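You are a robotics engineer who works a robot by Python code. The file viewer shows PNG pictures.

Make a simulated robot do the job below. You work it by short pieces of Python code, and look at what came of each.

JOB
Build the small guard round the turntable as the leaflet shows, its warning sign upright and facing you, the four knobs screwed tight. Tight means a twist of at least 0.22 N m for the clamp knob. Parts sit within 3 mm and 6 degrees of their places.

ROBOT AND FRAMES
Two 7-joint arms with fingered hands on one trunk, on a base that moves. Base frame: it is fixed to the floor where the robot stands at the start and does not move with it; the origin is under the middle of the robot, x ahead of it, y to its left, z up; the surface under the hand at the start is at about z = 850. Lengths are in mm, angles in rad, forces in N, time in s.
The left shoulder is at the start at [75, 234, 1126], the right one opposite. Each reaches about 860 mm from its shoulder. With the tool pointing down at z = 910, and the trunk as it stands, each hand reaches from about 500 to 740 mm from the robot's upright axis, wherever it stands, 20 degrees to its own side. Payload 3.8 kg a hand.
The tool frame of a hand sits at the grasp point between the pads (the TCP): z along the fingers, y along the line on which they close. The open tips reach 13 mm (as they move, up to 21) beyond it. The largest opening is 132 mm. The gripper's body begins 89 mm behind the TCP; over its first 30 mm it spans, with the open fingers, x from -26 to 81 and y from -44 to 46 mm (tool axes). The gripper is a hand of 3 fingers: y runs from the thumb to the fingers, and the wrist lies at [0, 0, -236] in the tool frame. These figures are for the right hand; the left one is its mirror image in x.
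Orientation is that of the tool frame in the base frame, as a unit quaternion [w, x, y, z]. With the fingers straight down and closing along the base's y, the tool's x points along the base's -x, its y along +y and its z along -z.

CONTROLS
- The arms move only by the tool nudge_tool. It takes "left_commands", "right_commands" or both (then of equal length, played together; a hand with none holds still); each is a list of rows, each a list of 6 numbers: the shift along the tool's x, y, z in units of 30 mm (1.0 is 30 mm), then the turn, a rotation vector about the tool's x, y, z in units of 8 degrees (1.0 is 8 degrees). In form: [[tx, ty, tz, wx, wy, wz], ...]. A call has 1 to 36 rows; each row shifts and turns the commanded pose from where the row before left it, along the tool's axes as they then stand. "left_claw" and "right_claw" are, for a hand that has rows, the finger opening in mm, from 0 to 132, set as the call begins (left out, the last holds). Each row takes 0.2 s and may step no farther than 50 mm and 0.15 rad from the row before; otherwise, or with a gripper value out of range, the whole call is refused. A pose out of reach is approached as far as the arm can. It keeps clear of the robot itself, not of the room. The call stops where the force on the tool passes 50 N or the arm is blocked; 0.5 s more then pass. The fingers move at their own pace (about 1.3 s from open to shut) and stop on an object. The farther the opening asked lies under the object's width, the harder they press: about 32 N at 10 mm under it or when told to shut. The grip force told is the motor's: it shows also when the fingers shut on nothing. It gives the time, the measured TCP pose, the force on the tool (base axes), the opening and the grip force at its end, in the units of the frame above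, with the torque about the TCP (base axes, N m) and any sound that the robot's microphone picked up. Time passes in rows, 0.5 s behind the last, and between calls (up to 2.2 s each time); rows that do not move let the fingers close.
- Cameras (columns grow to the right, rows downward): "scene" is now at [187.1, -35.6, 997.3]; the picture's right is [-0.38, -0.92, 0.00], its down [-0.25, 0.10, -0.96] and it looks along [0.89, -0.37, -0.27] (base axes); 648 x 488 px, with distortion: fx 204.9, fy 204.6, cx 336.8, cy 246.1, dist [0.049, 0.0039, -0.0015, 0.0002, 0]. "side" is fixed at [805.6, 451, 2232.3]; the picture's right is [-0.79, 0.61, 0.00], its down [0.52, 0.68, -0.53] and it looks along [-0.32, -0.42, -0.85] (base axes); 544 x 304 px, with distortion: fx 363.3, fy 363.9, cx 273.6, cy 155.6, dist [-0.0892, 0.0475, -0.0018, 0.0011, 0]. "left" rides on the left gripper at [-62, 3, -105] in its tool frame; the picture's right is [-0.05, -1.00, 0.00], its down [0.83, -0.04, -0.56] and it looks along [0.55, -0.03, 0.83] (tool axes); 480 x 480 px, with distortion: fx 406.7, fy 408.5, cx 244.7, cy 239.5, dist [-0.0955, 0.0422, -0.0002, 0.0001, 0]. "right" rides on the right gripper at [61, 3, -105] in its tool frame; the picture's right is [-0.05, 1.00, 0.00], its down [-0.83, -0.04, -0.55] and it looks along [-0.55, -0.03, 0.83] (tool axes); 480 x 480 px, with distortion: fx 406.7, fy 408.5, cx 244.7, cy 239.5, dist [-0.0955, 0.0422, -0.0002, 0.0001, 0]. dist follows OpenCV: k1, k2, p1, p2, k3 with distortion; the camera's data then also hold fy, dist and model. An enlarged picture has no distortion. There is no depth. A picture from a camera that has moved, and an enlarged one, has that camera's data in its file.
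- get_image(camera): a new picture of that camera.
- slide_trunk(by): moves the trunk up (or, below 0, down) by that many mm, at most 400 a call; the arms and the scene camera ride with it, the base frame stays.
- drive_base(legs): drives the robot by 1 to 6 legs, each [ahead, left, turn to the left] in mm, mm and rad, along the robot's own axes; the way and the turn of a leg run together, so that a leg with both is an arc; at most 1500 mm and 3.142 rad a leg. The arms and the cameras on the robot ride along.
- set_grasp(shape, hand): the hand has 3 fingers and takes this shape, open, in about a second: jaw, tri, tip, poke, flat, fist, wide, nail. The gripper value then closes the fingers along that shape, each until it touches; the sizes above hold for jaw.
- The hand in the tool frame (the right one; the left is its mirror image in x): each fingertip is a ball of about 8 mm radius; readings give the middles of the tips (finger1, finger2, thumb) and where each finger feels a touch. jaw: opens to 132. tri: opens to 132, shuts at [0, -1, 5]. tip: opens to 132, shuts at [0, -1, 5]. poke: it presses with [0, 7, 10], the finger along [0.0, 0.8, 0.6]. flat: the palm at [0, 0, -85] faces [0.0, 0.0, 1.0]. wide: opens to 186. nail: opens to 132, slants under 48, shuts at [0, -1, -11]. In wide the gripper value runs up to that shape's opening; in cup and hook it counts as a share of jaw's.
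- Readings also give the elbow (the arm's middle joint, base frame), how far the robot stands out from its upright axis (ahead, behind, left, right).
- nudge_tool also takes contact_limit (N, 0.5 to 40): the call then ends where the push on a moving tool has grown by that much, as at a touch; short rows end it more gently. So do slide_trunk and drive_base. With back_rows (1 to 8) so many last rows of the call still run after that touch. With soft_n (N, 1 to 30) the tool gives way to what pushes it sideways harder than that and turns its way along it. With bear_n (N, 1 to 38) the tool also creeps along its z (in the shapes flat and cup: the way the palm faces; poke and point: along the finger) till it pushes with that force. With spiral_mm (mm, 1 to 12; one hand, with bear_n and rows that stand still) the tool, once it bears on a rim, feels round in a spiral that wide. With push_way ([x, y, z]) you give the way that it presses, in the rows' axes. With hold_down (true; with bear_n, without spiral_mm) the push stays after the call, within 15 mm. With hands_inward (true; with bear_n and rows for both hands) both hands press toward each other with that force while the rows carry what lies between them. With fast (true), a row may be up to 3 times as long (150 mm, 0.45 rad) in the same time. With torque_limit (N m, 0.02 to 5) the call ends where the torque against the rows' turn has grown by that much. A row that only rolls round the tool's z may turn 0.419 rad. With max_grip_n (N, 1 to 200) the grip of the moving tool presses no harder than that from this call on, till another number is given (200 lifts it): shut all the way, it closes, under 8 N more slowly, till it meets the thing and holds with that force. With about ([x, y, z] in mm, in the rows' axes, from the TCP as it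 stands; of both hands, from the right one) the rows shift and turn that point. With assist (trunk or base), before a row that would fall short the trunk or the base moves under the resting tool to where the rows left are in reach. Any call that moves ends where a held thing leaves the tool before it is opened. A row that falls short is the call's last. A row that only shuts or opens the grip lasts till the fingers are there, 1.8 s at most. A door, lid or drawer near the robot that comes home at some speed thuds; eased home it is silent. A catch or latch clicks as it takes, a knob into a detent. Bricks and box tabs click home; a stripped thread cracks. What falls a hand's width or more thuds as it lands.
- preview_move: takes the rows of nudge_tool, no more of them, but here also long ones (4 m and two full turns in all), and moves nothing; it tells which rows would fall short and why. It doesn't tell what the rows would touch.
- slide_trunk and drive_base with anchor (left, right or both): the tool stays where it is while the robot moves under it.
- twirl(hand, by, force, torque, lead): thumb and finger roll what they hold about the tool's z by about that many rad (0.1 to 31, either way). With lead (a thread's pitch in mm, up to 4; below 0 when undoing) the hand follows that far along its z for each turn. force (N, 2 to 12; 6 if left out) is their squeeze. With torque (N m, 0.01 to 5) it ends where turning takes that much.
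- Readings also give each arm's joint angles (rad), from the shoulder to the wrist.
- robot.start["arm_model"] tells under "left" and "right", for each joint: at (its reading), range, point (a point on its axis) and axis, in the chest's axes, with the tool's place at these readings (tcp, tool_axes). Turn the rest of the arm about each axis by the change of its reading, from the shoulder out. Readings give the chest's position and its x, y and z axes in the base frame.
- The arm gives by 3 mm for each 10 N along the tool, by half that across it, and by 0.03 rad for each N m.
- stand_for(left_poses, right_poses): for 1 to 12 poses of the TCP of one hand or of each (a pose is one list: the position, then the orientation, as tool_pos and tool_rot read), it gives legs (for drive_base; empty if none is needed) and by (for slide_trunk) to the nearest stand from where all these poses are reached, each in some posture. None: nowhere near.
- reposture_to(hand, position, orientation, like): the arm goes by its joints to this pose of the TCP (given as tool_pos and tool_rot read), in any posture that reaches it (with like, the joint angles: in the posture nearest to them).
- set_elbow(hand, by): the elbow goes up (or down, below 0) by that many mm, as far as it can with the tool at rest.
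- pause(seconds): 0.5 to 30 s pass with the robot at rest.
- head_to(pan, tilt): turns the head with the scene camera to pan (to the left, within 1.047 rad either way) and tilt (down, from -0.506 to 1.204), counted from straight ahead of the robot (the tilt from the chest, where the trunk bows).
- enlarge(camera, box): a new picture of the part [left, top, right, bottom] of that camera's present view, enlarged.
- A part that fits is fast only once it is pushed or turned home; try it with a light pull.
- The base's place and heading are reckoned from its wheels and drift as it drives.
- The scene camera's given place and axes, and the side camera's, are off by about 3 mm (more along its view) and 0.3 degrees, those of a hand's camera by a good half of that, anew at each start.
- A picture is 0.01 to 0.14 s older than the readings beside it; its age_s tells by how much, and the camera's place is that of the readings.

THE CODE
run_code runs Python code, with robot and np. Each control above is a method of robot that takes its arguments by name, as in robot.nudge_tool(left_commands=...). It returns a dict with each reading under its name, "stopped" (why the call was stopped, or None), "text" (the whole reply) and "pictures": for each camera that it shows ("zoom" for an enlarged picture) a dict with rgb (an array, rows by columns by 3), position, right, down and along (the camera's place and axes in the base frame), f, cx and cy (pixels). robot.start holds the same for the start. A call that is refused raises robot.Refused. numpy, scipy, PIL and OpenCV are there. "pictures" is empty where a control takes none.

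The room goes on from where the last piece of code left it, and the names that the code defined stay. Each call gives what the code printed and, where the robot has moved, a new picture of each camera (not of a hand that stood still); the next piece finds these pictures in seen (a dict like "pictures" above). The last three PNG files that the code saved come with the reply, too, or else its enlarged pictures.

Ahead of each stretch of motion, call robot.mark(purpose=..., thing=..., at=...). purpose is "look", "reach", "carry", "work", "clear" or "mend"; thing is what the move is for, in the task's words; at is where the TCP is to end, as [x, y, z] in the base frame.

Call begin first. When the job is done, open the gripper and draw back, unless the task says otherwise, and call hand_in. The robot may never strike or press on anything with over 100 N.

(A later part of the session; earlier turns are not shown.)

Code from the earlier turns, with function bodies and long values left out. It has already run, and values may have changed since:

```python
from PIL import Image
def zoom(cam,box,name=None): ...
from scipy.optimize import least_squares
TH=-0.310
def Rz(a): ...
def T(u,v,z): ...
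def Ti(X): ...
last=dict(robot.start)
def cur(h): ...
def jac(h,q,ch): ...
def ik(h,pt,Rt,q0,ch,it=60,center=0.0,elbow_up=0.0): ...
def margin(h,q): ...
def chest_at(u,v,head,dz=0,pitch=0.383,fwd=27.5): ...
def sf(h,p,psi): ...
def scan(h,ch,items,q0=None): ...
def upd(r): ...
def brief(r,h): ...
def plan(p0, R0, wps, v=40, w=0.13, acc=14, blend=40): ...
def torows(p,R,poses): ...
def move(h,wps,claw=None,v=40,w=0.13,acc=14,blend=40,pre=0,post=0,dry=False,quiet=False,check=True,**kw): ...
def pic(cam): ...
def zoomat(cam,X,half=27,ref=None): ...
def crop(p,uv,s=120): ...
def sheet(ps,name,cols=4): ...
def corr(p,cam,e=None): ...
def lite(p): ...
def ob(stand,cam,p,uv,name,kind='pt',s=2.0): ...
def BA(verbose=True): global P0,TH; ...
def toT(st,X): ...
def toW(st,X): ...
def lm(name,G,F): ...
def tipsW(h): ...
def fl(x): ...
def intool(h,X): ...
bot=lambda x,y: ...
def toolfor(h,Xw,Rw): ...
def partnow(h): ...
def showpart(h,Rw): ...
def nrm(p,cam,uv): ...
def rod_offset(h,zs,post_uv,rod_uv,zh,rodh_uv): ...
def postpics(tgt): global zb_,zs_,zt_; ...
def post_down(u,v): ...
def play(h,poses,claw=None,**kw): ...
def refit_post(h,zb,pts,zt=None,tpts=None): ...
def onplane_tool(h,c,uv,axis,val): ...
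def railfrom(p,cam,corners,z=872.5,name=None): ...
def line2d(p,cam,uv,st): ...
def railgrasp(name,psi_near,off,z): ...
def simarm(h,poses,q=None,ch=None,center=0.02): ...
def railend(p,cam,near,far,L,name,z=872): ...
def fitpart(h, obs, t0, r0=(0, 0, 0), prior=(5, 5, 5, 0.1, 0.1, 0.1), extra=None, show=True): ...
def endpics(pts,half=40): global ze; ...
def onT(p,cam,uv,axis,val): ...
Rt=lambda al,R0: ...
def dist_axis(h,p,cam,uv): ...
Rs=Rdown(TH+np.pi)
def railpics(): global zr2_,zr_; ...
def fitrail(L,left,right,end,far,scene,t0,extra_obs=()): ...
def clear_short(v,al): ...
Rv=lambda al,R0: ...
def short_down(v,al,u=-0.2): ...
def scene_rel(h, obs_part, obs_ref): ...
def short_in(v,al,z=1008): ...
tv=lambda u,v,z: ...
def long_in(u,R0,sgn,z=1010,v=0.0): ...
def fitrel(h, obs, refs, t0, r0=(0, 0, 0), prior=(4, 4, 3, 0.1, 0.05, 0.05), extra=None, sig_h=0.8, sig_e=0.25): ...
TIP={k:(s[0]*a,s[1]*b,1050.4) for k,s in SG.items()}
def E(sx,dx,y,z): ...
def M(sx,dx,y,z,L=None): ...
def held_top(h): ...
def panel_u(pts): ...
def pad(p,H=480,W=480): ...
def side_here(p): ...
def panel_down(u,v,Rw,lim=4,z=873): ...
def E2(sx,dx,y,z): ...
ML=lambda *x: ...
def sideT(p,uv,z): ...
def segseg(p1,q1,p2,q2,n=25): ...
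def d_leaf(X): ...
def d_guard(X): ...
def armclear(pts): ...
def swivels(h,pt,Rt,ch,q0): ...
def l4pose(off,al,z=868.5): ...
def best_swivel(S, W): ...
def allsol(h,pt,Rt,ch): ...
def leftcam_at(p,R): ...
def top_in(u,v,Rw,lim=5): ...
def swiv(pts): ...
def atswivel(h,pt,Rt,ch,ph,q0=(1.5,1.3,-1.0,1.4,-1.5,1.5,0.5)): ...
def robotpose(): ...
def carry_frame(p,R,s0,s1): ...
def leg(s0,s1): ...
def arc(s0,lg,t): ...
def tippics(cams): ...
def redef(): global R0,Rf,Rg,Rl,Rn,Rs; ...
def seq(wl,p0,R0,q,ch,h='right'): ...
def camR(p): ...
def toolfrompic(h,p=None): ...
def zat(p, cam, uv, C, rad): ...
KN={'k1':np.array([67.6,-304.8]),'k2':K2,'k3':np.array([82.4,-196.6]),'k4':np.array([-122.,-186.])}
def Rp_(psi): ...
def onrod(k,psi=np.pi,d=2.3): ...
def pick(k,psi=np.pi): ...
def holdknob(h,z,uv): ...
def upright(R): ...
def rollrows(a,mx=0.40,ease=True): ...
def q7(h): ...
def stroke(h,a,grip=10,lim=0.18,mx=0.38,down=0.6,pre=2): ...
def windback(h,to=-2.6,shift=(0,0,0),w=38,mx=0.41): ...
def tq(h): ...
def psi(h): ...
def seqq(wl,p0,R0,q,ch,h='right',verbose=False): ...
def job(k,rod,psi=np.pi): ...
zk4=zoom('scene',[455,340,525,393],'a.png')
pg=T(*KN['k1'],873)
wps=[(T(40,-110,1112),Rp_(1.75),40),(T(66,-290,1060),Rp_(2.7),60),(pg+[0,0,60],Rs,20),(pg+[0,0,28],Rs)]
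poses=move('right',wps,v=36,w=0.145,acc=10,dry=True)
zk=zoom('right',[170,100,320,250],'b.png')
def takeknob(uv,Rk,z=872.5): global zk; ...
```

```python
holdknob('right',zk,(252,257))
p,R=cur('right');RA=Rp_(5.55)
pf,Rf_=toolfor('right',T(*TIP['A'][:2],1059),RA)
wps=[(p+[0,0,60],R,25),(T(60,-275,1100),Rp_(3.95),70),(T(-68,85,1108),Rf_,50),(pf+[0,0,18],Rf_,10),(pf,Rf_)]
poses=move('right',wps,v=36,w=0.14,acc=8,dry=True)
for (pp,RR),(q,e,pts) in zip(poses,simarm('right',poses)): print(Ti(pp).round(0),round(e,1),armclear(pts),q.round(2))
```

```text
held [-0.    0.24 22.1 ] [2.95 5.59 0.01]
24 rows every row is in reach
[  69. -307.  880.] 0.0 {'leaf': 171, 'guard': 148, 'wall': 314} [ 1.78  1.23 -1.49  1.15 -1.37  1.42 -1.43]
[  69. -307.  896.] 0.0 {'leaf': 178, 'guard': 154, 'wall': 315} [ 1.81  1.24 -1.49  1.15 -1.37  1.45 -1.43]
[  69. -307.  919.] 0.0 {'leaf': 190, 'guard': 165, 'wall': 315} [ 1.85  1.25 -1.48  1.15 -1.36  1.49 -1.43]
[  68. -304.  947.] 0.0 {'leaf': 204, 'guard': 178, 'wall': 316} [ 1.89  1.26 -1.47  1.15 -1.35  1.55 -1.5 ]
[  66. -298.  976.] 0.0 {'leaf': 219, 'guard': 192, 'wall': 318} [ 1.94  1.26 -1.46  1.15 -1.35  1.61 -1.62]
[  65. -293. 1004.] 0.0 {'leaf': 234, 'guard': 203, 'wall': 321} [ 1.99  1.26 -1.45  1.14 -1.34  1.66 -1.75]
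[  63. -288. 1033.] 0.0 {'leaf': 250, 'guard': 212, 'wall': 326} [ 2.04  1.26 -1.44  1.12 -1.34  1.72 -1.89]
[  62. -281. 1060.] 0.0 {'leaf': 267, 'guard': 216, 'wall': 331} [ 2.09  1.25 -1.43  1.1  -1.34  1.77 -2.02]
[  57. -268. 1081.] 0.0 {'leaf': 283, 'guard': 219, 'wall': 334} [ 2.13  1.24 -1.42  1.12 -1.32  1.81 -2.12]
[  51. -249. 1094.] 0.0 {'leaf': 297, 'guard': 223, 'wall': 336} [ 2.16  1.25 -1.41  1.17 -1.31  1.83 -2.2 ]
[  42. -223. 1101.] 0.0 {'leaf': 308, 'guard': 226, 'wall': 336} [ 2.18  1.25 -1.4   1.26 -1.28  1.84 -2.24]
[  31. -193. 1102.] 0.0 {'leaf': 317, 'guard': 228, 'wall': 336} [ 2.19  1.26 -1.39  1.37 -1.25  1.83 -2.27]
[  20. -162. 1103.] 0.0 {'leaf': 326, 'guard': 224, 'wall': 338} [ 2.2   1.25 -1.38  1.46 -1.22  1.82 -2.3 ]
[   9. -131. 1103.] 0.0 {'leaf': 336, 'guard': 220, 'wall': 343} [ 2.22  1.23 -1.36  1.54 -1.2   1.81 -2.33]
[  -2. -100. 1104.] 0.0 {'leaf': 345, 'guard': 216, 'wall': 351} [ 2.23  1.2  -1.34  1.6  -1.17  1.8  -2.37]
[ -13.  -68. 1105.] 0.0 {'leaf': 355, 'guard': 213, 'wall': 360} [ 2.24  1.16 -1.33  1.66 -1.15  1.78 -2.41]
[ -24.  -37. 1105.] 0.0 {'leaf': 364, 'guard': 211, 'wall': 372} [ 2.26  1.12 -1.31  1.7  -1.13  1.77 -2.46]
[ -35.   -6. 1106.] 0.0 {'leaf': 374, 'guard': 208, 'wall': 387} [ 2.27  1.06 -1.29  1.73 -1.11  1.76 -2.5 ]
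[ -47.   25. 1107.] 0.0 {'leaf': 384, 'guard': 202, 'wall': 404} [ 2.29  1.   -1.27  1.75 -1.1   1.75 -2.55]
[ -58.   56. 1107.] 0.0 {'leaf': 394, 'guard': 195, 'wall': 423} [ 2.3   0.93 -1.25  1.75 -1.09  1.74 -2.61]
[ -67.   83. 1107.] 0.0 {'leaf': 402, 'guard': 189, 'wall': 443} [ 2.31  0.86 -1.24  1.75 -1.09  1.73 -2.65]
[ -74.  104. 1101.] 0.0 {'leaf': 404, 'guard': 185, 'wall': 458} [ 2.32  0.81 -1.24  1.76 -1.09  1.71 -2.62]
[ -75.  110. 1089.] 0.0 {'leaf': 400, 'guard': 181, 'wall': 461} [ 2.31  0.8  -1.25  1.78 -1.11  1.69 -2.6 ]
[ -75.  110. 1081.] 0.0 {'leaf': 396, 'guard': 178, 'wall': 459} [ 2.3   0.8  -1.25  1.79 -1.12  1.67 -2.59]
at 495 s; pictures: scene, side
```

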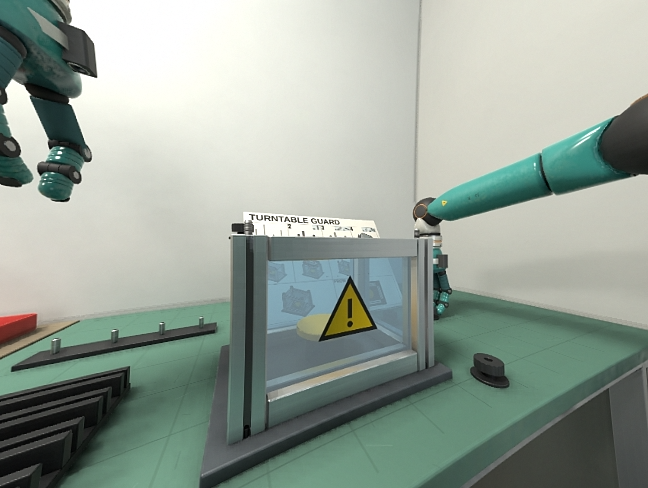

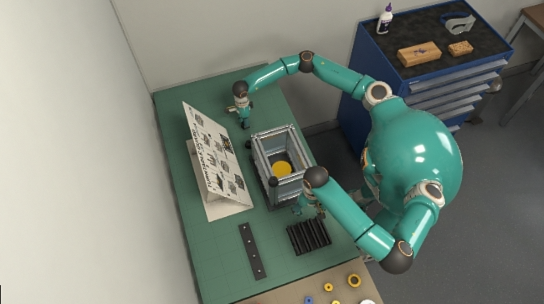

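```python
robot.mark(purpose='carry',thing='clamp knob',at=(pf-[0,0,18]).tolist())
r=move('right',wps,v=36,w=0.14,acc=8)
showpart('right',RA)
zl=zoomat('left',T(-75,110,1055),half=55);Image.fromarray(zl['rgb']).save('a.png')
zs2=zoomat('scene',T(-75,110,1058),half=22);Image.fromarray(zs2['rgb']).save('b.png')
zk=zoom('right',[130,90,370,330],'c.png')
```

```text
t=500.7 stop=None pos=[276.0, 3.0, 1081.4] T=[ -78.3  110.  1081.4] F=[0.5, -0.2, 0.2] M=[-0.03, 0.0, -0.03] w=24.9 g=12.4
   q=[2.251, 0.791, -1.18, 1.796, -1.138, 1.721, -2.564] elbowT=[-148. -177. 1261.] tips=[[12.3, 18.1, 5.0], [-12.1, 18.9, 5.7], [0.1, -20.5, 4.5]] chest=[-45.2, 175.0, 1118.2]
   right_touch: [[8.3, 13.8, 5.1], [-8.2, 14.1, 5.3], [1.2, -15.6, 4.4]]
   right joints allow a turn about the tool's z of: [5.934, -0.524]
part T [ -78.04  110.3  1059.3 ] rot err mrad (table axes) [ 7.   3.  -0.1]
at 501 s; pictures: scene, right, side, a.png, b.png, c.png
```

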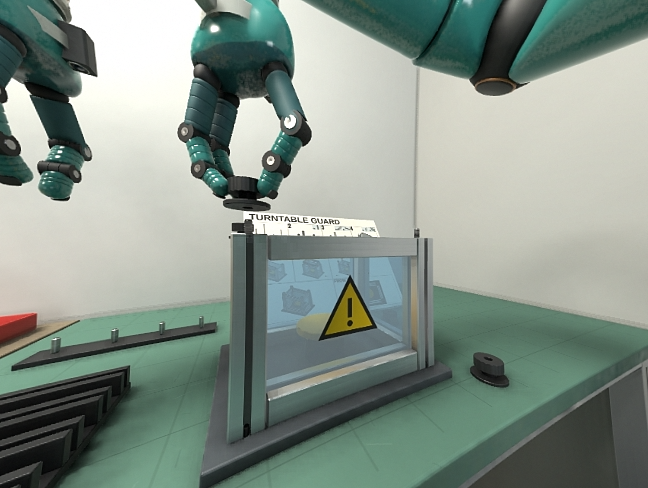

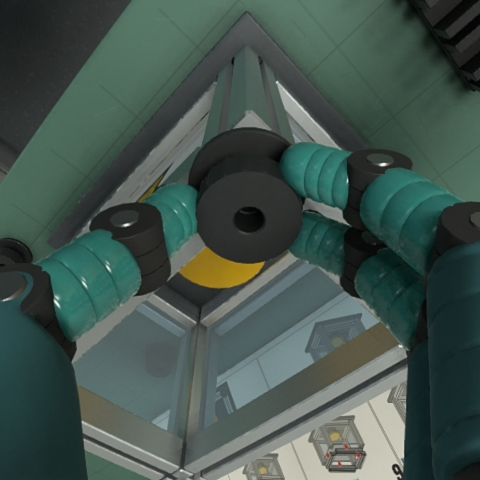

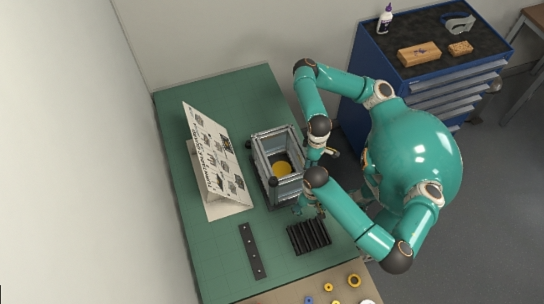

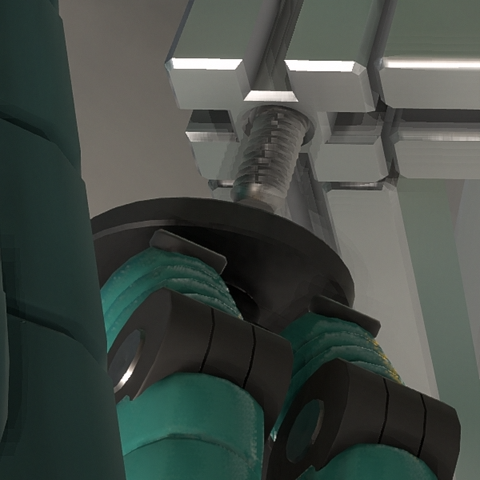

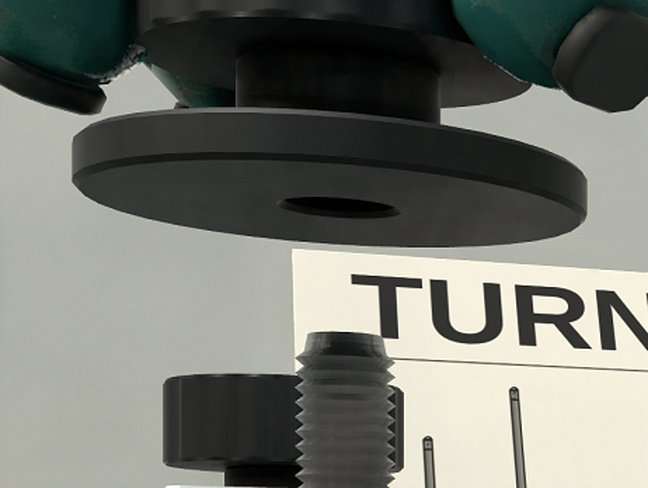

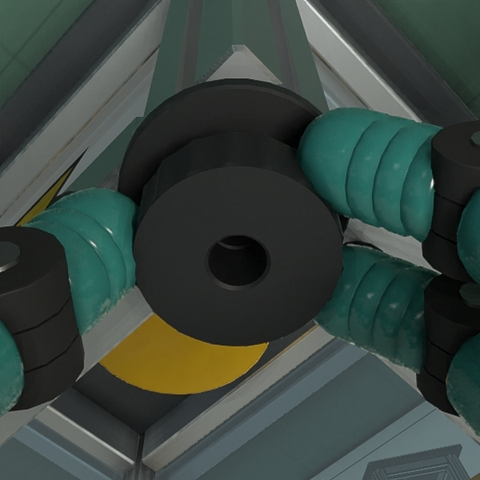

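```python
def circ(P,r):
    P=np.array(P)[:,:2];o=least_squares(lambda c:np.linalg.norm(P-c,axis=1)-r,P.mean(0)-[0,10]);return o.x.round(2),o.fun.round(1)
tipS=onT(zs2,'scene',(344,338),0,-75);hS=onT(zs2,'scene',(340,206),0,-78);print('scene tip',tipS,'hole',hS)
zb_=1050.6+hS[2]-tipS[2];print(zb_)
print('left flange',circ([onT(zl,'left',uv,2,zb_+0.5) for uv in [(92,220),(130,203),(180,197),(240,205),(300,228),(338,258)]],20))
print('left rod',[onT(zl,'left',uv,1,111).round(1) for uv in [(259,190),(276,130)]],'post',[onT(zl,'left',uv,2,1036.5).round(1) for uv in [(168,62),(368,66)]])
print('right hole',onT(zk,'right',(238.5,262),2,zb_+24).round(1),'corner',onT(zk,'right',(238,45),2,1036).round(1))
```

```text
scene tip [ -75.    110.08 1050.39] hole [ -78.    110.55 1061.21]
1061.4192748295382
left flange (array([-77.64, 109.71]), array([-0.4,  0. ,  0.3,  0.1, -0.1, -0.2]))
left rod [array([ -74.3,  111. , 1048.8]), array([ -74.5,  111. , 1039. ])] post [array([ -89.1,  123.6, 1036.5]), array([ -59.7,  123.5, 1036.5])]
right hole [ -76.9  112.6 1085.4] corner [ -88.6  125.1 1036. ]
at 501 s; pictures: none, as the robot has not moved
```

```python
def setknob(d,Rk,depth=24,lim=3.5):
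    p,R=cur('right');d=tv(d[0],d[1],0);Rw=upright(R)
    r=move('right',[(p+d+[0,0,-2],Rw,0.5),(p+d+[0,0,-depth],Rw)],v=2.5,acc=1.5,contact_limit=lim)
    print('moved',Rz(-TH)@(cur('right')[0]-p),'F table',Rz(-TH)@np.array(last['right_ft_force']));return r
r=setknob((3.0,-0.7),RA,depth=25)
zs2=zoomat('scene',T(-75,110,1048),half=22);Image.fromarray(zs2['rgb']).save('b.png')
```

```text
t=502.8 stop=stopped in row 8 (right hand): the force on the tool changed by as much as was asked; the commanded pose now lies on the row's line, as far along as the tool got pos=[282.0, 0.8, 1071.8] T=[ -71.9  109.8 1071.8] F=[0.2, 0.1, 1.2] M=[0.0, 0.01, 0.01] w=24.9 g=12.2
   q=[2.234, 0.784, -1.192, 1.799, -1.166, 1.717, -2.569] elbowT=[-148. -173. 1254.] tips=[[12.3, 18.1, 5.0], [-12.1, 18.9, 5.7], [0.1, -20.5, 4.5]] chest=[-45.3, 175.0, 1118.2]
   right_touch: [[8.4, 14.0, 4.8], [-8.7, 13.7, 5.2], [0.6, -14.7, 4.8]]
   right joints allow a turn about the tool's z of: [5.934, -0.524]
   stopped in row 8 (right hand): the force on the tool changed by as much as was asked; the commanded pose now lies on the row's line, as far along as the tool got
moved [ 6.39 -0.17 -9.6 ] F table [0.16 0.16 1.2 ]
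at 503 s; pictures: scene, right, side, b.png
```

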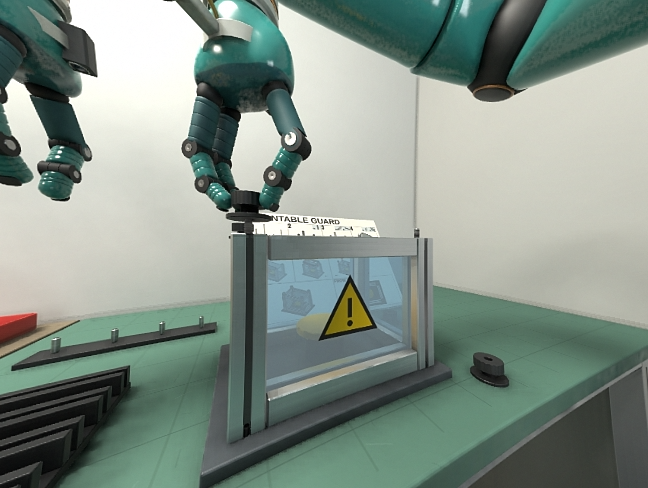

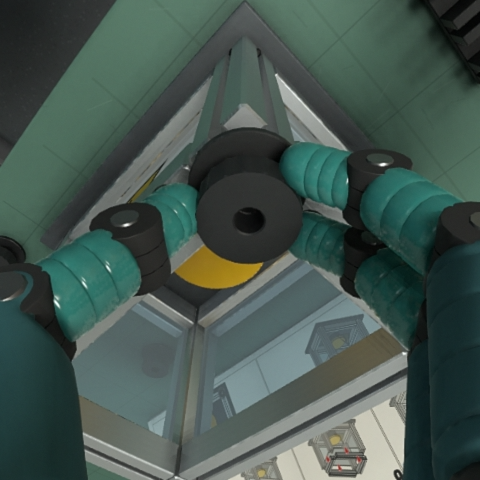

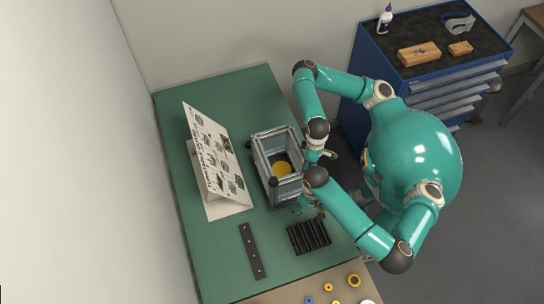

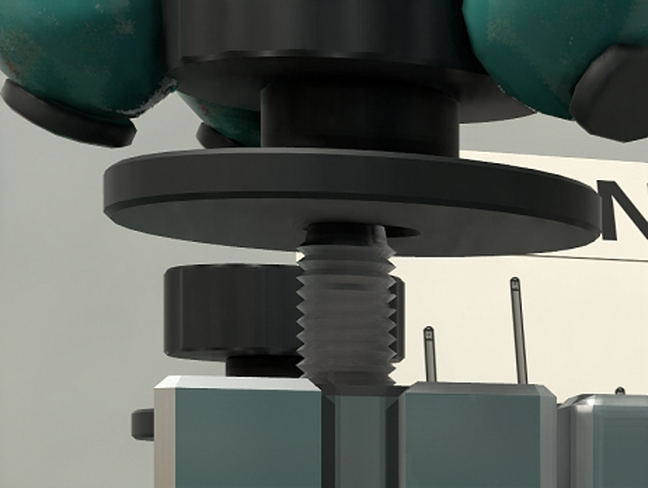

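```python
zl=zoomat('left',T(-75,110,1050),half=55);Image.fromarray(zl['rgb']).save('a.png')
zk=zoom('right',[130,90,370,330],'c.png')
print(onT(zs2,'scene',(346,226),0,-75),onT(zs2,'scene',(358,231),0,-72),[onT(zs2,'scene',uv,0,-72) for uv in [(104,205),(602,230)]])
```

```text
[ -75.    110.04 1050.55] [ -72.    108.92 1050.52] [array([ -72.  ,  128.54, 1051.6 ]), array([ -72.  ,   88.32, 1051.75])]
at 503 s; pictures: a.png, c.png
```

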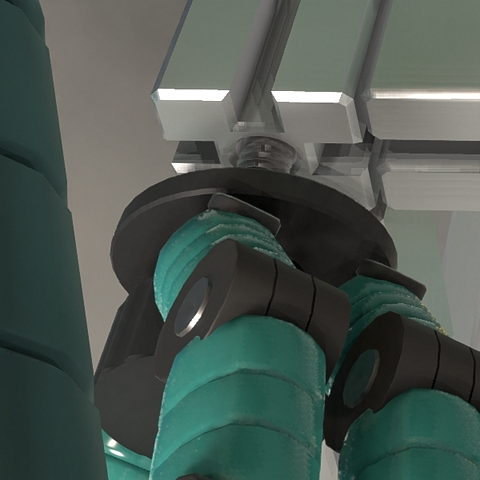

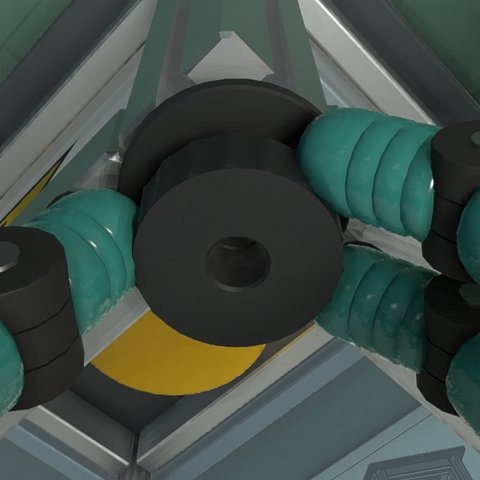

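```python
print('left flange',circ([onT(zl,'left',uv,2,1051.1) for uv in [(125,210),(160,182),(230,168),(300,178),(360,208),(392,243)]],20))
print('post',[onT(zl,'left',uv,2,1036.5).round(1) for uv in [(153,92),(353,96)]],'rod',onT(zl,'left',(264,155),1,110).round(1))
print('right hole',onT(zk,'right',(238.5,264),2,1074.6).round(1),'corner',onT(zk,'right',(228,31),2,1036).round(1))
```

```text
left flange (array([-72.51, 107.16]), array([-0.2, -0.1,  0.2,  0.1, -0.3, -0. ]))
post [array([ -89.3,  123.8, 1036.5]), array([ -60. ,  123.6, 1036.5])] rod [ -75.   110.  1037.3]
right hole [ -72.2  109.9 1074.6] corner [ -89.4  124.8 1036. ]
at 503 s; pictures: none, as the robot has not moved
```

```python
p,R=cur('right');d=R.T@tv(-2.5,1.3,0)/30/3
rows=[[float(d[0]),float(d[1]),0,0,0,0]]*3+[[0.]*6]*5
r=upd(robot.nudge_tool(right_commands=rows,bear_n=2.5));brief(r,'right')
print('moved',Rz(-TH)@(cur('right')[0]-p),'F table',Rz(-TH)@np.array(last['right_ft_force']))
zs2=zoomat('scene',T(-75,110,1048),half=22);Image.fromarray(zs2['rgb']).save('b.png')
```

```text
t=504.7 stop=None pos=[277.9, 2.2, 1066.6] T=[ -76.2  109.8 1066.6] F=[0.0, -0.9, -0.2] M=[0.04, -0.01, 0.03] w=24.9 g=12.2
   q=[2.227, 0.784, -1.192, 1.817, -1.171, 1.709, -2.557] elbowT=[-151. -178. 1251.] tips=[[12.3, 18.1, 5.0], [-12.1, 18.9, 5.7], [0.1, -20.5, 4.5]] chest=[-45.1, 175.0, 1118.2]
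   right_touch: [[7.7, 14.3, 5.5], [-8.6, 13.8, 5.5], [1.0, -15.8, 3.2]]
   right joints allow a turn about the tool's z of: [5.934, -0.524]
moved [-4.33  0.01 -5.2 ] F table [ 0.29 -0.85 -0.2 ]
at 505 s; pictures: scene, right, side, b.png
```

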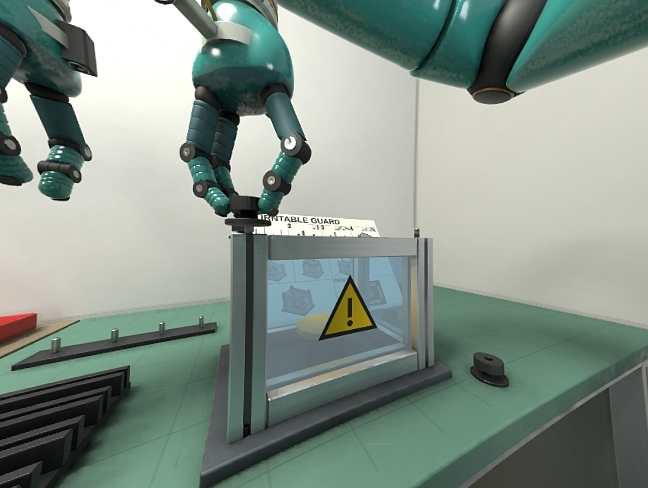

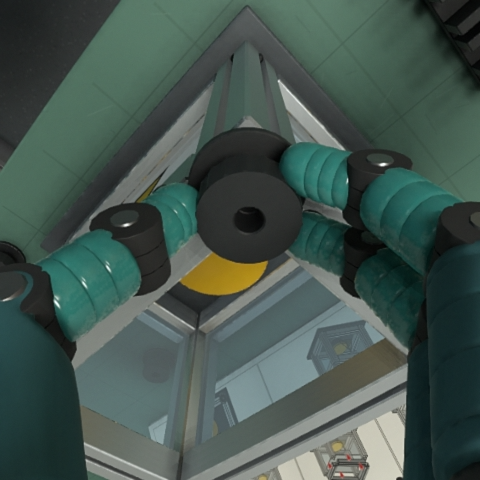

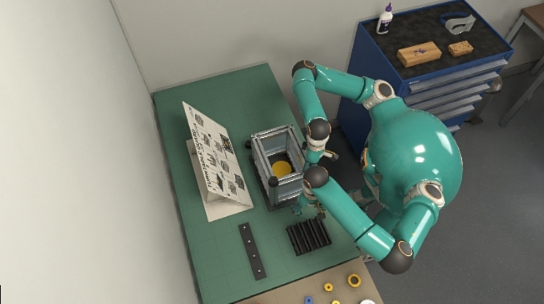

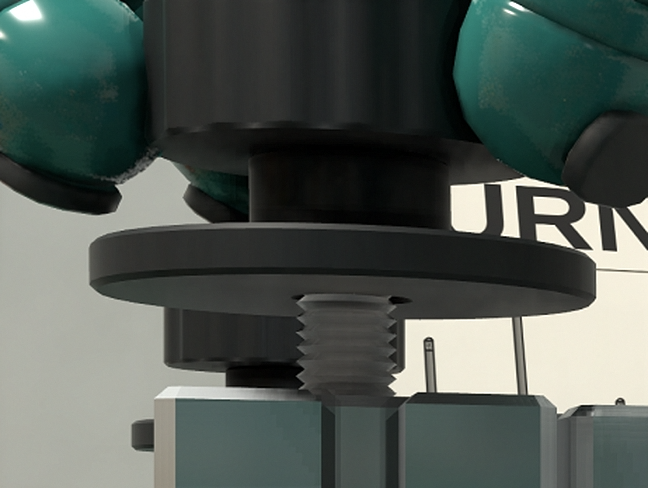

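```python
p,R=cur('right')
r=move('right',[(p+tv(0.3,-0.2,-8),R)],v=2,acc=1.5,contact_limit=3)
zs2=zoomat('scene',T(-75,110,1048),half=22);Image.fromarray(zs2['rgb']).save('a.png')
if r['stopped']:
    robot.mark(purpose='work',thing='clamp knob',at=(cur('right')[0]-[0,0,4.5]).tolist())
    rows=rollrows(2.8-q7('right')+0.15,0.36);print(robot.preview_move(right_commands=rows)['text'].split('\n')[0])
    q0=q7('right');r=upd(robot.nudge_tool(right_commands=rows,bear_n=2,torque_limit=0.18));brief(r,'right');print('turned',q7('right')-q0)
zs2=zoomat('scene',T(-75,110,1048),half=22);Image.fromarray(zs2['rgb']).save('b.png')
```

```text
t=506.2 stop=stopped in row 5 (right hand): the force on the tool changed by as much as was asked; the commanded pose now lies on the row's line, as far along as the tool got pos=[277.9, 1.8, 1062.3] T=[ -76.1  109.5 1062.3] F=[0.9, -0.2, 0.5] M=[0.0, -0.01, 0.03] w=24.8 g=12.4
   q=[2.218, 0.782, -1.194, 1.822, -1.18, 1.703, -2.553] elbowT=[-144. -177. 1248.] tips=[[12.3, 18.1, 5.0], [-12.1, 18.9, 5.7], [0.1, -20.5, 4.5]] chest=[-45.2, 175.1, 1118.2]
   right_touch: [[8.3, 13.8, 5.6], [-9.5, 13.8, 4.5], [0.9, -15.6, 3.8]]
   right joints allow a turn about the tool's z of: [5.934, -0.524]
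   stopped in row 5 (right hand): the force on the tool changed by as much as was asked; the commanded pose now lies on the row's line, as far along as the tool got
every row is in reach
t=510.2 stop=None pos=[278.8, 2.0, 1062.2] T=[ -75.3  109.9 1062.2] F=[-0.1, 0.4, 0.9] M=[0.03, -0.02, 0.04] w=23.2 g=11.8
   q=[2.775, 0.785, -1.929, 1.82, -0.77, 1.234, 2.632] elbowT=[-223. -136. 1378.] tips=[[12.3, 18.1, 5.0], [-12.1, 18.9, 5.7], [0.1, -20.5, 4.5]] chest=[-45.2, 175.0, 1118.2]
   right_touch: [[8.0, 13.2, 5.4], [-9.2, 14.4, 4.8], [0.3, -14.5, 3.5]]
   right joints allow a turn about the tool's z of: [0.524, -5.934]
turned 5.1850000000000005
at 510 s; pictures: scene, right, side, a.png, b.png
```

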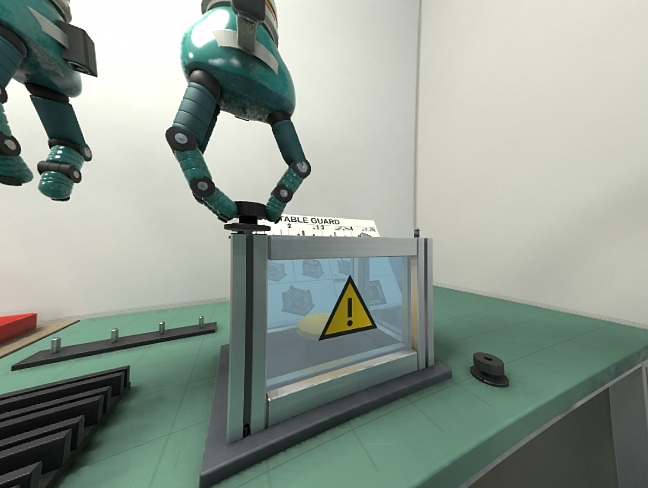

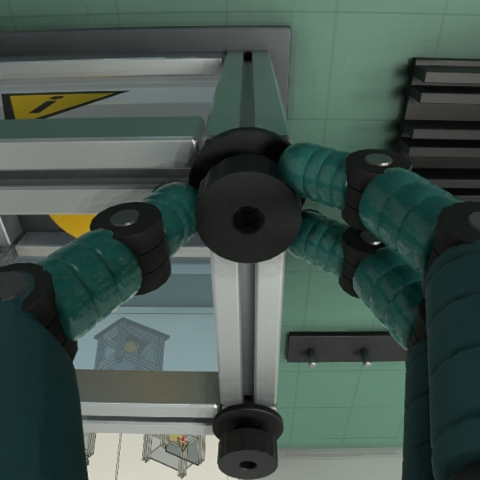

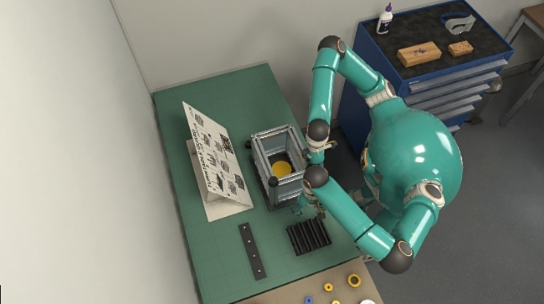

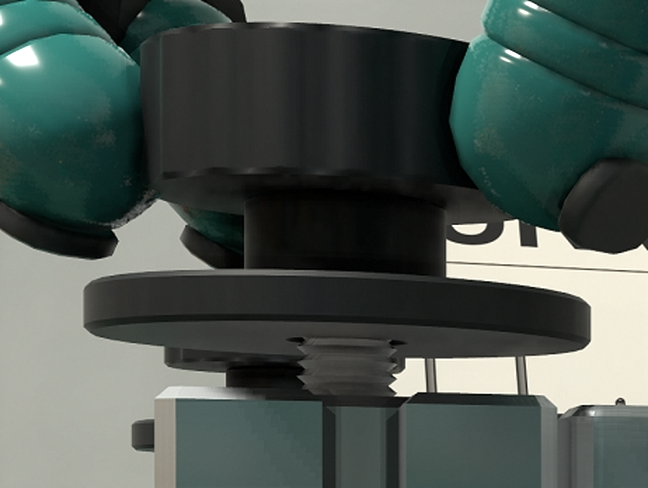

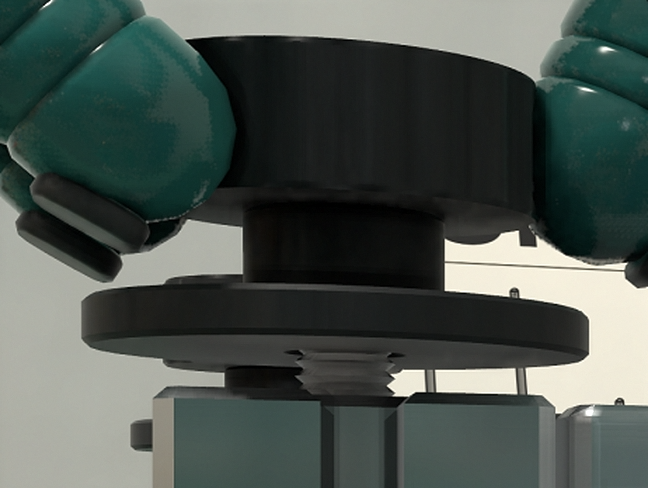

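```python
def cycle(n,mx=0.38,dz=0.6,to=-2.6,a=5.5):
    for i in range(n):
        F=np.array(last['right_ft_force']);sh=np.r_[np.clip(F[:2]*0.15,-0.6,0.6),-dz]
        windback('right',to=to,shift=sh);r=stroke('right',a,down=0,mx=mx,grip=10)
        if r['stopped']: break
    return r
r=cycle(3)
zs2=zoomat('scene',T(-75,110,1048),half=22);Image.fromarray(zs2['rgb']).save('b.png')
```

```text
t=514.9 stop=None pos=[279.3, 1.6, 1060.9] T=[ -74.7  109.7 1060.9] F=[0.2, -0.1, 0.2] M=[0.04, 0.0, 0.01] w=37.4 g=0.2
   q=[2.161, 0.756, -1.119, 1.819, -1.218, 1.765, -2.417] elbowT=[-139. -173. 1233.] tips=[[11.8, 26.6, 4.7], [-11.4, 26.8, 6.1], [-0.3, -27.4, 4.5]] chest=[-43.7, 175.4, 1116.6]
   right joints allow a turn about the tool's z of: [5.934, -0.524]
t=519.8 stop=None pos=[279.3, 1.5, 1060.1] T=[ -74.7  109.6 1060.1] F=[0.4, 0.2, -3.3] M=[0.01, 0.03, 0.04] w=22.3 g=9.7
   q=[2.761, 0.785, -1.922, 1.82, -0.777, 1.236, 2.74] elbowT=[-221. -135. 1374.] tips=[[12.6, 19.4, 5.0], [-11.7, 18.9, 4.7], [0.3, -21.2, 3.5]] chest=[-45.3, 175.9, 1119.6]
   right_touch: [[8.4, 14.5, 5.3], [-8.9, 14.2, 5.1], [0.0, -15.5, 3.7]]
   right joints allow a turn about the tool's z of: [0.349, -6.109]
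turned 5.16
t=525.1 stop=None pos=[279.5, 2.6, 1061.0] T=[ -74.8  110.7 1061. ] F=[0.0, -0.2, 0.4] M=[0.02, 0.01, -0.02] w=37.2 g=0.0
   q=[2.166, 0.759, -1.129, 1.819, -1.215, 1.756, -2.423] elbowT=[-140. -174. 1234.] tips=[[12.0, 26.7, 5.2], [-11.2, 26.8, 5.5], [0.0, -29.0, 4.5]] chest=[-43.6, 175.5, 1117.3]
   right joints allow a turn about the tool's z of: [5.934, -0.524]
t=529.6 stop=None pos=[279.3, 1.1, 1058.5] T=[ -74.5  109.2 1058.5] F=[-0.2, 0.5, 0.6] M=[0.02, 0.01, 0.01] w=24.2 g=10.3
   q=[2.74, 0.794, -1.899, 1.827, -0.798, 1.239, 2.759] elbowT=[-220. -140. 1372.] tips=[[11.6, 18.9, 4.8], [-12.5, 19.3, 5.6], [-0.5, -20.8, 4.1]] chest=[-44.9, 175.2, 1118.1]
   right_touch: [[8.7, 13.7, 5.1], [-8.1, 15.0, 5.0], [-0.8, -15.2, 2.9]]
   right joints allow a turn about the tool's z of: [0.349, -6.109]
turned 5.18
t=534.5 stop=None pos=[280.6, 0.9, 1059.9] T=[ -73.2  109.5 1059.9] F=[0.1, -0.7, 0.2] M=[-0.01, -0.02, 0.04] w=37.7 g=0.0
   q=[2.136, 0.754, -1.115, 1.822, -1.232, 1.758, -2.443] elbowT=[-140. -175. 1232.] tips=[[12.1, 26.9, 4.4], [-11.9, 27.6, 5.2], [0.6, -28.1, 4.0]] chest=[-45.1, 175.5, 1119.7]
   right joints allow a turn about the tool's z of: [5.934, -0.524]
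t=538.9 stop=None pos=[279.4, 0.9, 1059.2] T=[ -74.4  109.1 1059.2] F=[-1.5, -0.8, -1.1] M=[0.01, -0.01, 0.02] w=23.8 g=10.2
   q=[2.772, 0.782, -1.934, 1.82, -0.77, 1.225, 2.721] elbowT=[-223. -136. 1379.] tips=[[12.2, 18.7, 5.0], [-12.1, 19.2, 4.6], [0.0, -20.5, 4.2]] chest=[-43.6, 174.6, 1117.2]
   right_touch: [[8.3, 13.8, 5.6], [-9.0, 13.4, 5.6], [1.4, -14.7, 4.0]]
   right joints allow a turn about the tool's z of: [0.349, -6.109]
turned 5.16
at 539 s; pictures: scene, right, side, b.png
```

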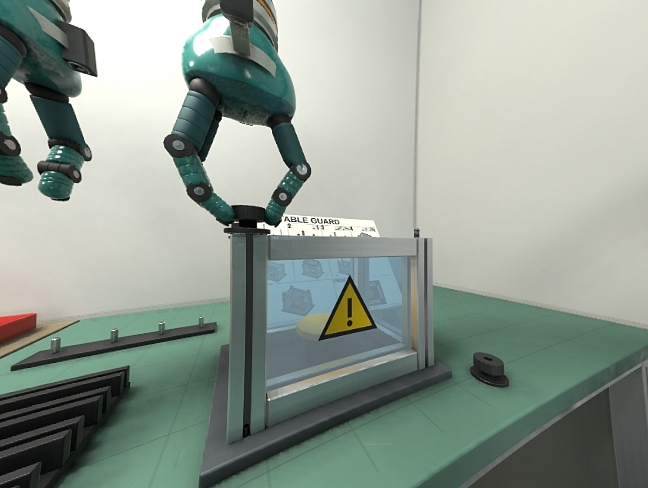

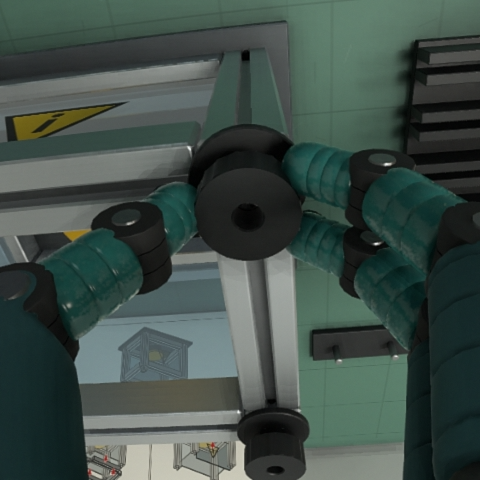

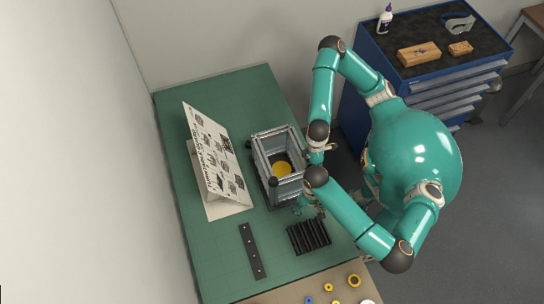

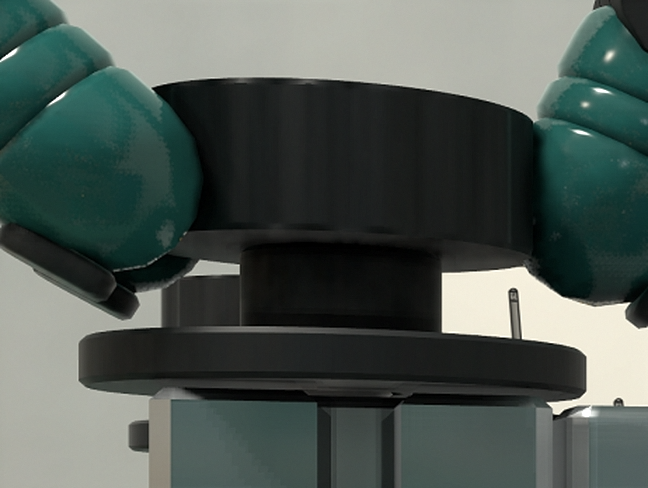

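```python
def tighten(h='right',target=0.33,grip=24):
    r=upd(robot.nudge_tool(**{h+'_commands':[[0.]*6]*2,h+'_claw':0},max_grip_n=grip));t0_=tq(h);ps0=psi(h);print('start torque',t0_)
    n=int(min(24,(2.92-q7(h))/0.04))
    r=upd(robot.nudge_tool(**{h+'_commands':[[0,0,0,0,0,0.04/np.radians(8)]]*n},torque_limit=float(target-t0_)));brief(r,h)
    print('turned',(ps0-psi(h))%(2*np.pi));return r
r=cycle(1,mx=0.22,dz=0.5,a=4.8)
if r['stopped']: r=tighten()
zs2=zoomat('scene',T(-75,110,1048),half=22);Image.fromarray(zs2['rgb']).save('b.png')
```

```text
t=543.6 stop=None pos=[278.4, 1.2, 1060.2] T=[ -75.4  109.1 1060.2] F=[0.0, -0.3, -0.4] M=[-0.01, -0.02, 0.03] w=37.7 g=0.0
   q=[2.189, 0.771, -1.141, 1.824, -1.199, 1.744, -2.428] elbowT=[-140. -176. 1231.] tips=[[11.6, 27.5, 5.3], [-11.8, 27.8, 4.1], [-0.3, -28.2, 4.0]] chest=[-43.7, 174.9, 1113.5]
   right joints allow a turn about the tool's z of: [5.934, -0.524]
t=549.3 stop=stopped in row 24 (right hand): the torque grew by the amount asked; the commanded pose is now the measured one pos=[280.3, -0.0, 1057.1] T=[ -73.2  108.5 1057.1] F=[1.0, 0.2, 0.3] M=[-0.01, -0.02, 0.12] w=23.6 g=9.6
   q=[2.677, 0.812, -1.812, 1.826, -0.857, 1.293, 1.723] elbowT=[-210. -152. 1360.] tips=[[12.2, 18.5, 5.0], [-12.3, 19.8, 4.6], [-0.5, -21.0, 3.5]] chest=[-44.6, 175.8, 1117.7]
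   right_touch: [[7.9, 14.0, 5.6], [-8.8, 15.2, 5.3], [0.2, -14.1, 4.2]]
   right joints allow a turn about the tool's z of: [1.396, -5.061]
   stopped in row 24 (right hand): the torque grew by the amount asked; the commanded pose is now the measured one
turned 4.15
start torque 0.09
t=551.2 stop=stopped in row 4 (right hand): the torque grew by the amount asked; the commanded pose is now the measured one pos=[280.3, -0.3, 1056.7] T=[ -73.1  108.2 1056.7] F=[0.2, -0.4, 0.5] M=[0.0, 0.04, 0.29] w=23.4 g=23.9
   q=[2.688, 0.81, -1.829, 1.824, -0.845, 1.283, 1.813] elbowT=[-210. -149. 1360.] tips=[[12.1, 18.0, 4.8], [-12.4, 18.9, 5.2], [0.0, -19.8, 4.2]] chest=[-44.6, 175.7, 1117.7]
   right_touch: [[9.2, 14.3, 5.5], [-9.0, 14.9, 5.2], [1.4, -14.5, 3.9]]
   right joints allow a turn about the tool's z of: [1.396, -5.061]
   stopped in row 4 (right hand): the torque grew by the amount asked; the commanded pose is now the measured one
turned 0.10565051376089274
at 551 s; pictures: scene, right, side, b.png
```

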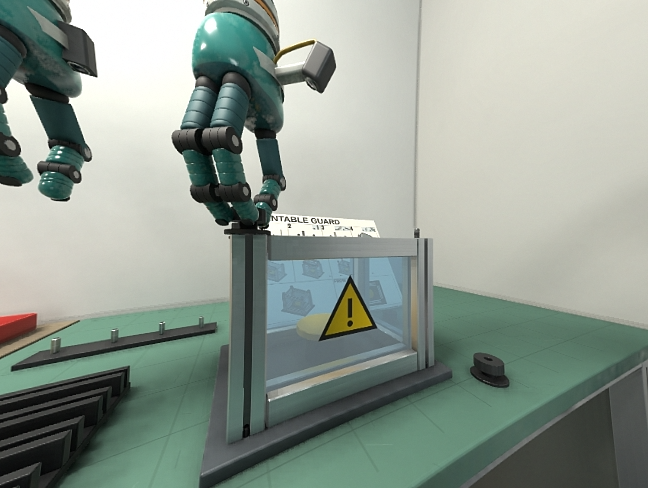

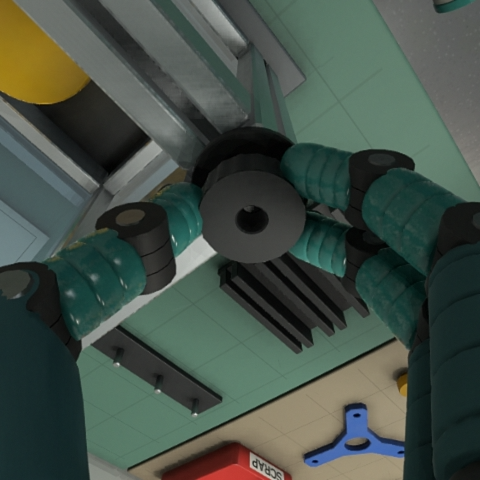

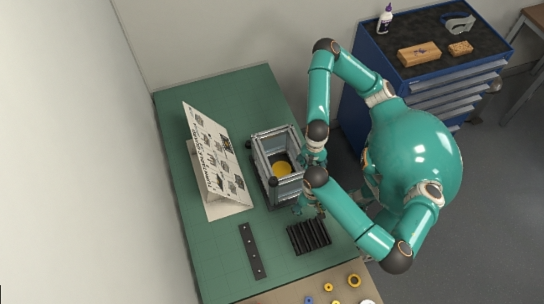

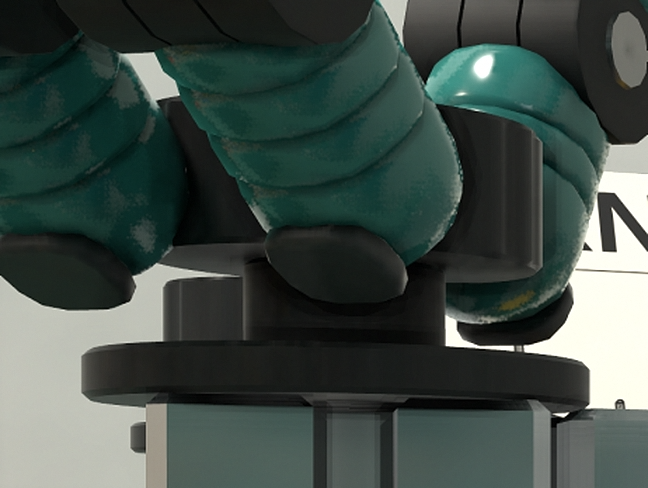

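```python
r=upd(robot.nudge_tool(right_commands=[[0,0,0,0,0,0.035/np.radians(8)]]));brief(r,'right')
```

```text
t=551.6 stop=None pos=[280.2, -0.3, 1056.7] T=[ -73.2  108.2 1056.7] F=[0.7, -1.7, 0.3] M=[0.03, 0.01, 0.43] w=23.4 g=23.7
   q=[2.691, 0.81, -1.834, 1.826, -0.841, 1.278, 1.843] elbowT=[-211. -149. 1359.] tips=[[12.1, 18.0, 4.8], [-11.8, 19.9, 4.7], [0.0, -19.8, 4.2]] chest=[-44.4, 175.5, 1117.7]
   right_touch: [[8.0, 14.0, 5.3], [-10.4, 15.3, 4.8], [1.7, -14.3, 4.5]]
   right joints allow a turn about the tool's z of: [1.396, -5.061]
at 552 s; pictures: scene, side
```

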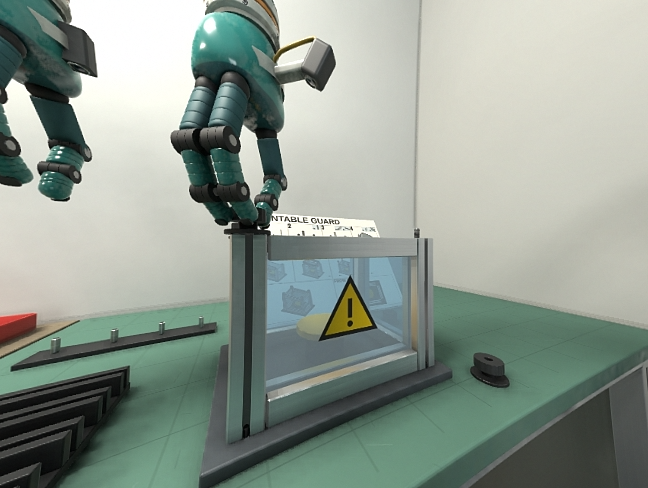

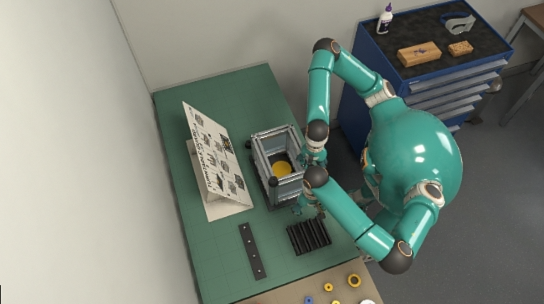

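```python
print([l for l in r['text'].split('\n') if 'sound' in l.lower()])
p,R=cur('right');Rk3=Rp_(2.5)
pg=T(*KN['k3'],873)
robot.mark(purpose='reach',thing='clamp knob',at=pg.tolist())
wps=[(p+[0,0,50],R,20),(T(82,-200,1108),Rk3,45),(pg+[0,0,28],Rk3)]
poses=move('right',wps,v=36,w=0.145,acc=10,pre=2,dry=True)
for (pp,RR),(q,e,pts) in zip(poses,simarm('right',poses)): print(Ti(pp).round(0),round(e,1),armclear(pts),q.round(2))
r=move('right',wps,claw=44,v=36,w=0.145,acc=10,pre=2,max_grip_n=12)
zk=zoom('right',[170,100,320,250],'b.png')
zs2=zoomat('scene',T(-75,110,1048),half=22);Image.fromarray(zs2['rgb']).save('a.png')
```

```text
[]
23 rows every row is in reach
[ -73.  108. 1067.] 0.0 {'leaf': 387, 'guard': 209, 'wall': 483} [ 2.69  0.82 -1.81  1.81 -0.84  1.31  1.84]
[ -73.  108. 1087.] 0.0 {'leaf': 396, 'guard': 229, 'wall': 481} [ 2.69  0.83 -1.77  1.77 -0.83  1.37  1.83]
[ -69.  100. 1105.] 0.0 {'leaf': 402, 'guard': 248, 'wall': 474} [ 2.69  0.85 -1.74  1.74 -0.83  1.44  1.77]
[ -56.   73. 1107.] 0.0 {'leaf': 391, 'guard': 248, 'wall': 454} [ 2.64  0.91 -1.71  1.72 -0.87  1.49  1.59]
[ -42.   45. 1107.] 0.0 {'leaf': 379, 'guard': 242, 'wall': 435} [ 2.58  0.96 -1.68  1.7  -0.92  1.53  1.39]
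[ -28.   18. 1107.] 0.0 {'leaf': 368, 'guard': 238, 'wall': 418} [ 2.54  1.01 -1.65  1.67 -0.96  1.57  1.19]
[ -14.  -10. 1107.] 0.0 {'leaf': 356, 'guard': 234, 'wall': 405} [ 2.49  1.05 -1.63  1.64 -0.99  1.61  0.98]
[   0.  -37. 1107.] 0.0 {'leaf': 345, 'guard': 231, 'wall': 393} [ 2.45  1.08 -1.62  1.59 -1.03  1.65  0.76]
[  14.  -65. 1107.] 0.0 {'leaf': 334, 'guard': 227, 'wall': 385} [ 2.42  1.11 -1.6   1.53 -1.06  1.68  0.54]
[  28.  -93. 1108.] 0.0 {'leaf': 323, 'guard': 225, 'wall': 378} [ 2.38  1.12 -1.59  1.45 -1.09  1.71  0.31]
[  42. -120. 1108.] 0.0 {'leaf': 312, 'guard': 223, 'wall': 374} [ 2.35  1.13 -1.58  1.37 -1.13  1.73  0.08]
[  56. -148. 1108.] 0.0 {'leaf': 302, 'guard': 219, 'wall': 367} [ 2.33  1.13 -1.58  1.27 -1.16  1.76 -0.16]
[  69. -175. 1107.] 0.0 {'leaf': 291, 'guard': 214, 'wall': 354} [ 2.3   1.12 -1.57  1.16 -1.18  1.78 -0.41]
[  78. -193. 1095.] 0.0 {'leaf': 276, 'guard': 209, 'wall': 345} [ 2.27  1.11 -1.58  1.11 -1.21  1.76 -0.56]
[  82. -199. 1068.] 0.0 {'leaf': 256, 'guard': 204, 'wall': 341} [ 2.23  1.12 -1.59  1.14 -1.22  1.71 -0.6 ]
[  82. -199. 1032.] 0.0 {'leaf': 234, 'guard': 186, 'wall': 341} [ 2.17  1.14 -1.6   1.2  -1.23  1.64 -0.57]
[  82. -198.  997.] 0.0 {'leaf': 216, 'guard': 152, 'wall': 341} [ 2.12  1.15 -1.61  1.26 -1.24  1.56 -0.55]
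[  82. -198.  961.] 0.0 {'leaf': 199, 'guard': 119, 'wall': 341} [ 2.06  1.15 -1.62  1.29 -1.26  1.49 -0.54]
[  82. -197.  931.] 0.0 {'leaf': 185, 'guard': 93, 'wall': 341} [ 2.01  1.14 -1.63  1.31 -1.28  1.43 -0.52]
[  82. -197.  911.] 0.0 {'leaf': 175, 'guard': 76, 'wall': 341} [ 1.98  1.14 -1.64  1.32 -1.3   1.4  -0.52]
[  82. -197.  901.] 0.0 {'leaf': 170, 'guard': 68, 'wall': 341} [ 1.96  1.13 -1.64  1.32 -1.3   1.38 -0.52]
t=557.5 stop=None pos=[325.2, -339.0, 901.7] T=[  77.7 -198.3  901.7] F=[0.4, -0.1, -0.2] M=[-0.03, 0.01, 0.0] w=43.4 g=0.1
   q=[1.995, 1.145, -1.688, 1.344, -1.281, 1.358, -0.503] elbowT=[-201. -288. 1191.] tips=[[12.6, 30.0, 4.7], [-12.3, 30.0, 5.2], [-0.9, -31.3, 4.2]] chest=[-44.8, 175.8, 1118.0]
   right joints allow a turn about the tool's z of: [3.665, -2.443]
at 557 s; pictures: scene, right, side, b.png, a.png
```

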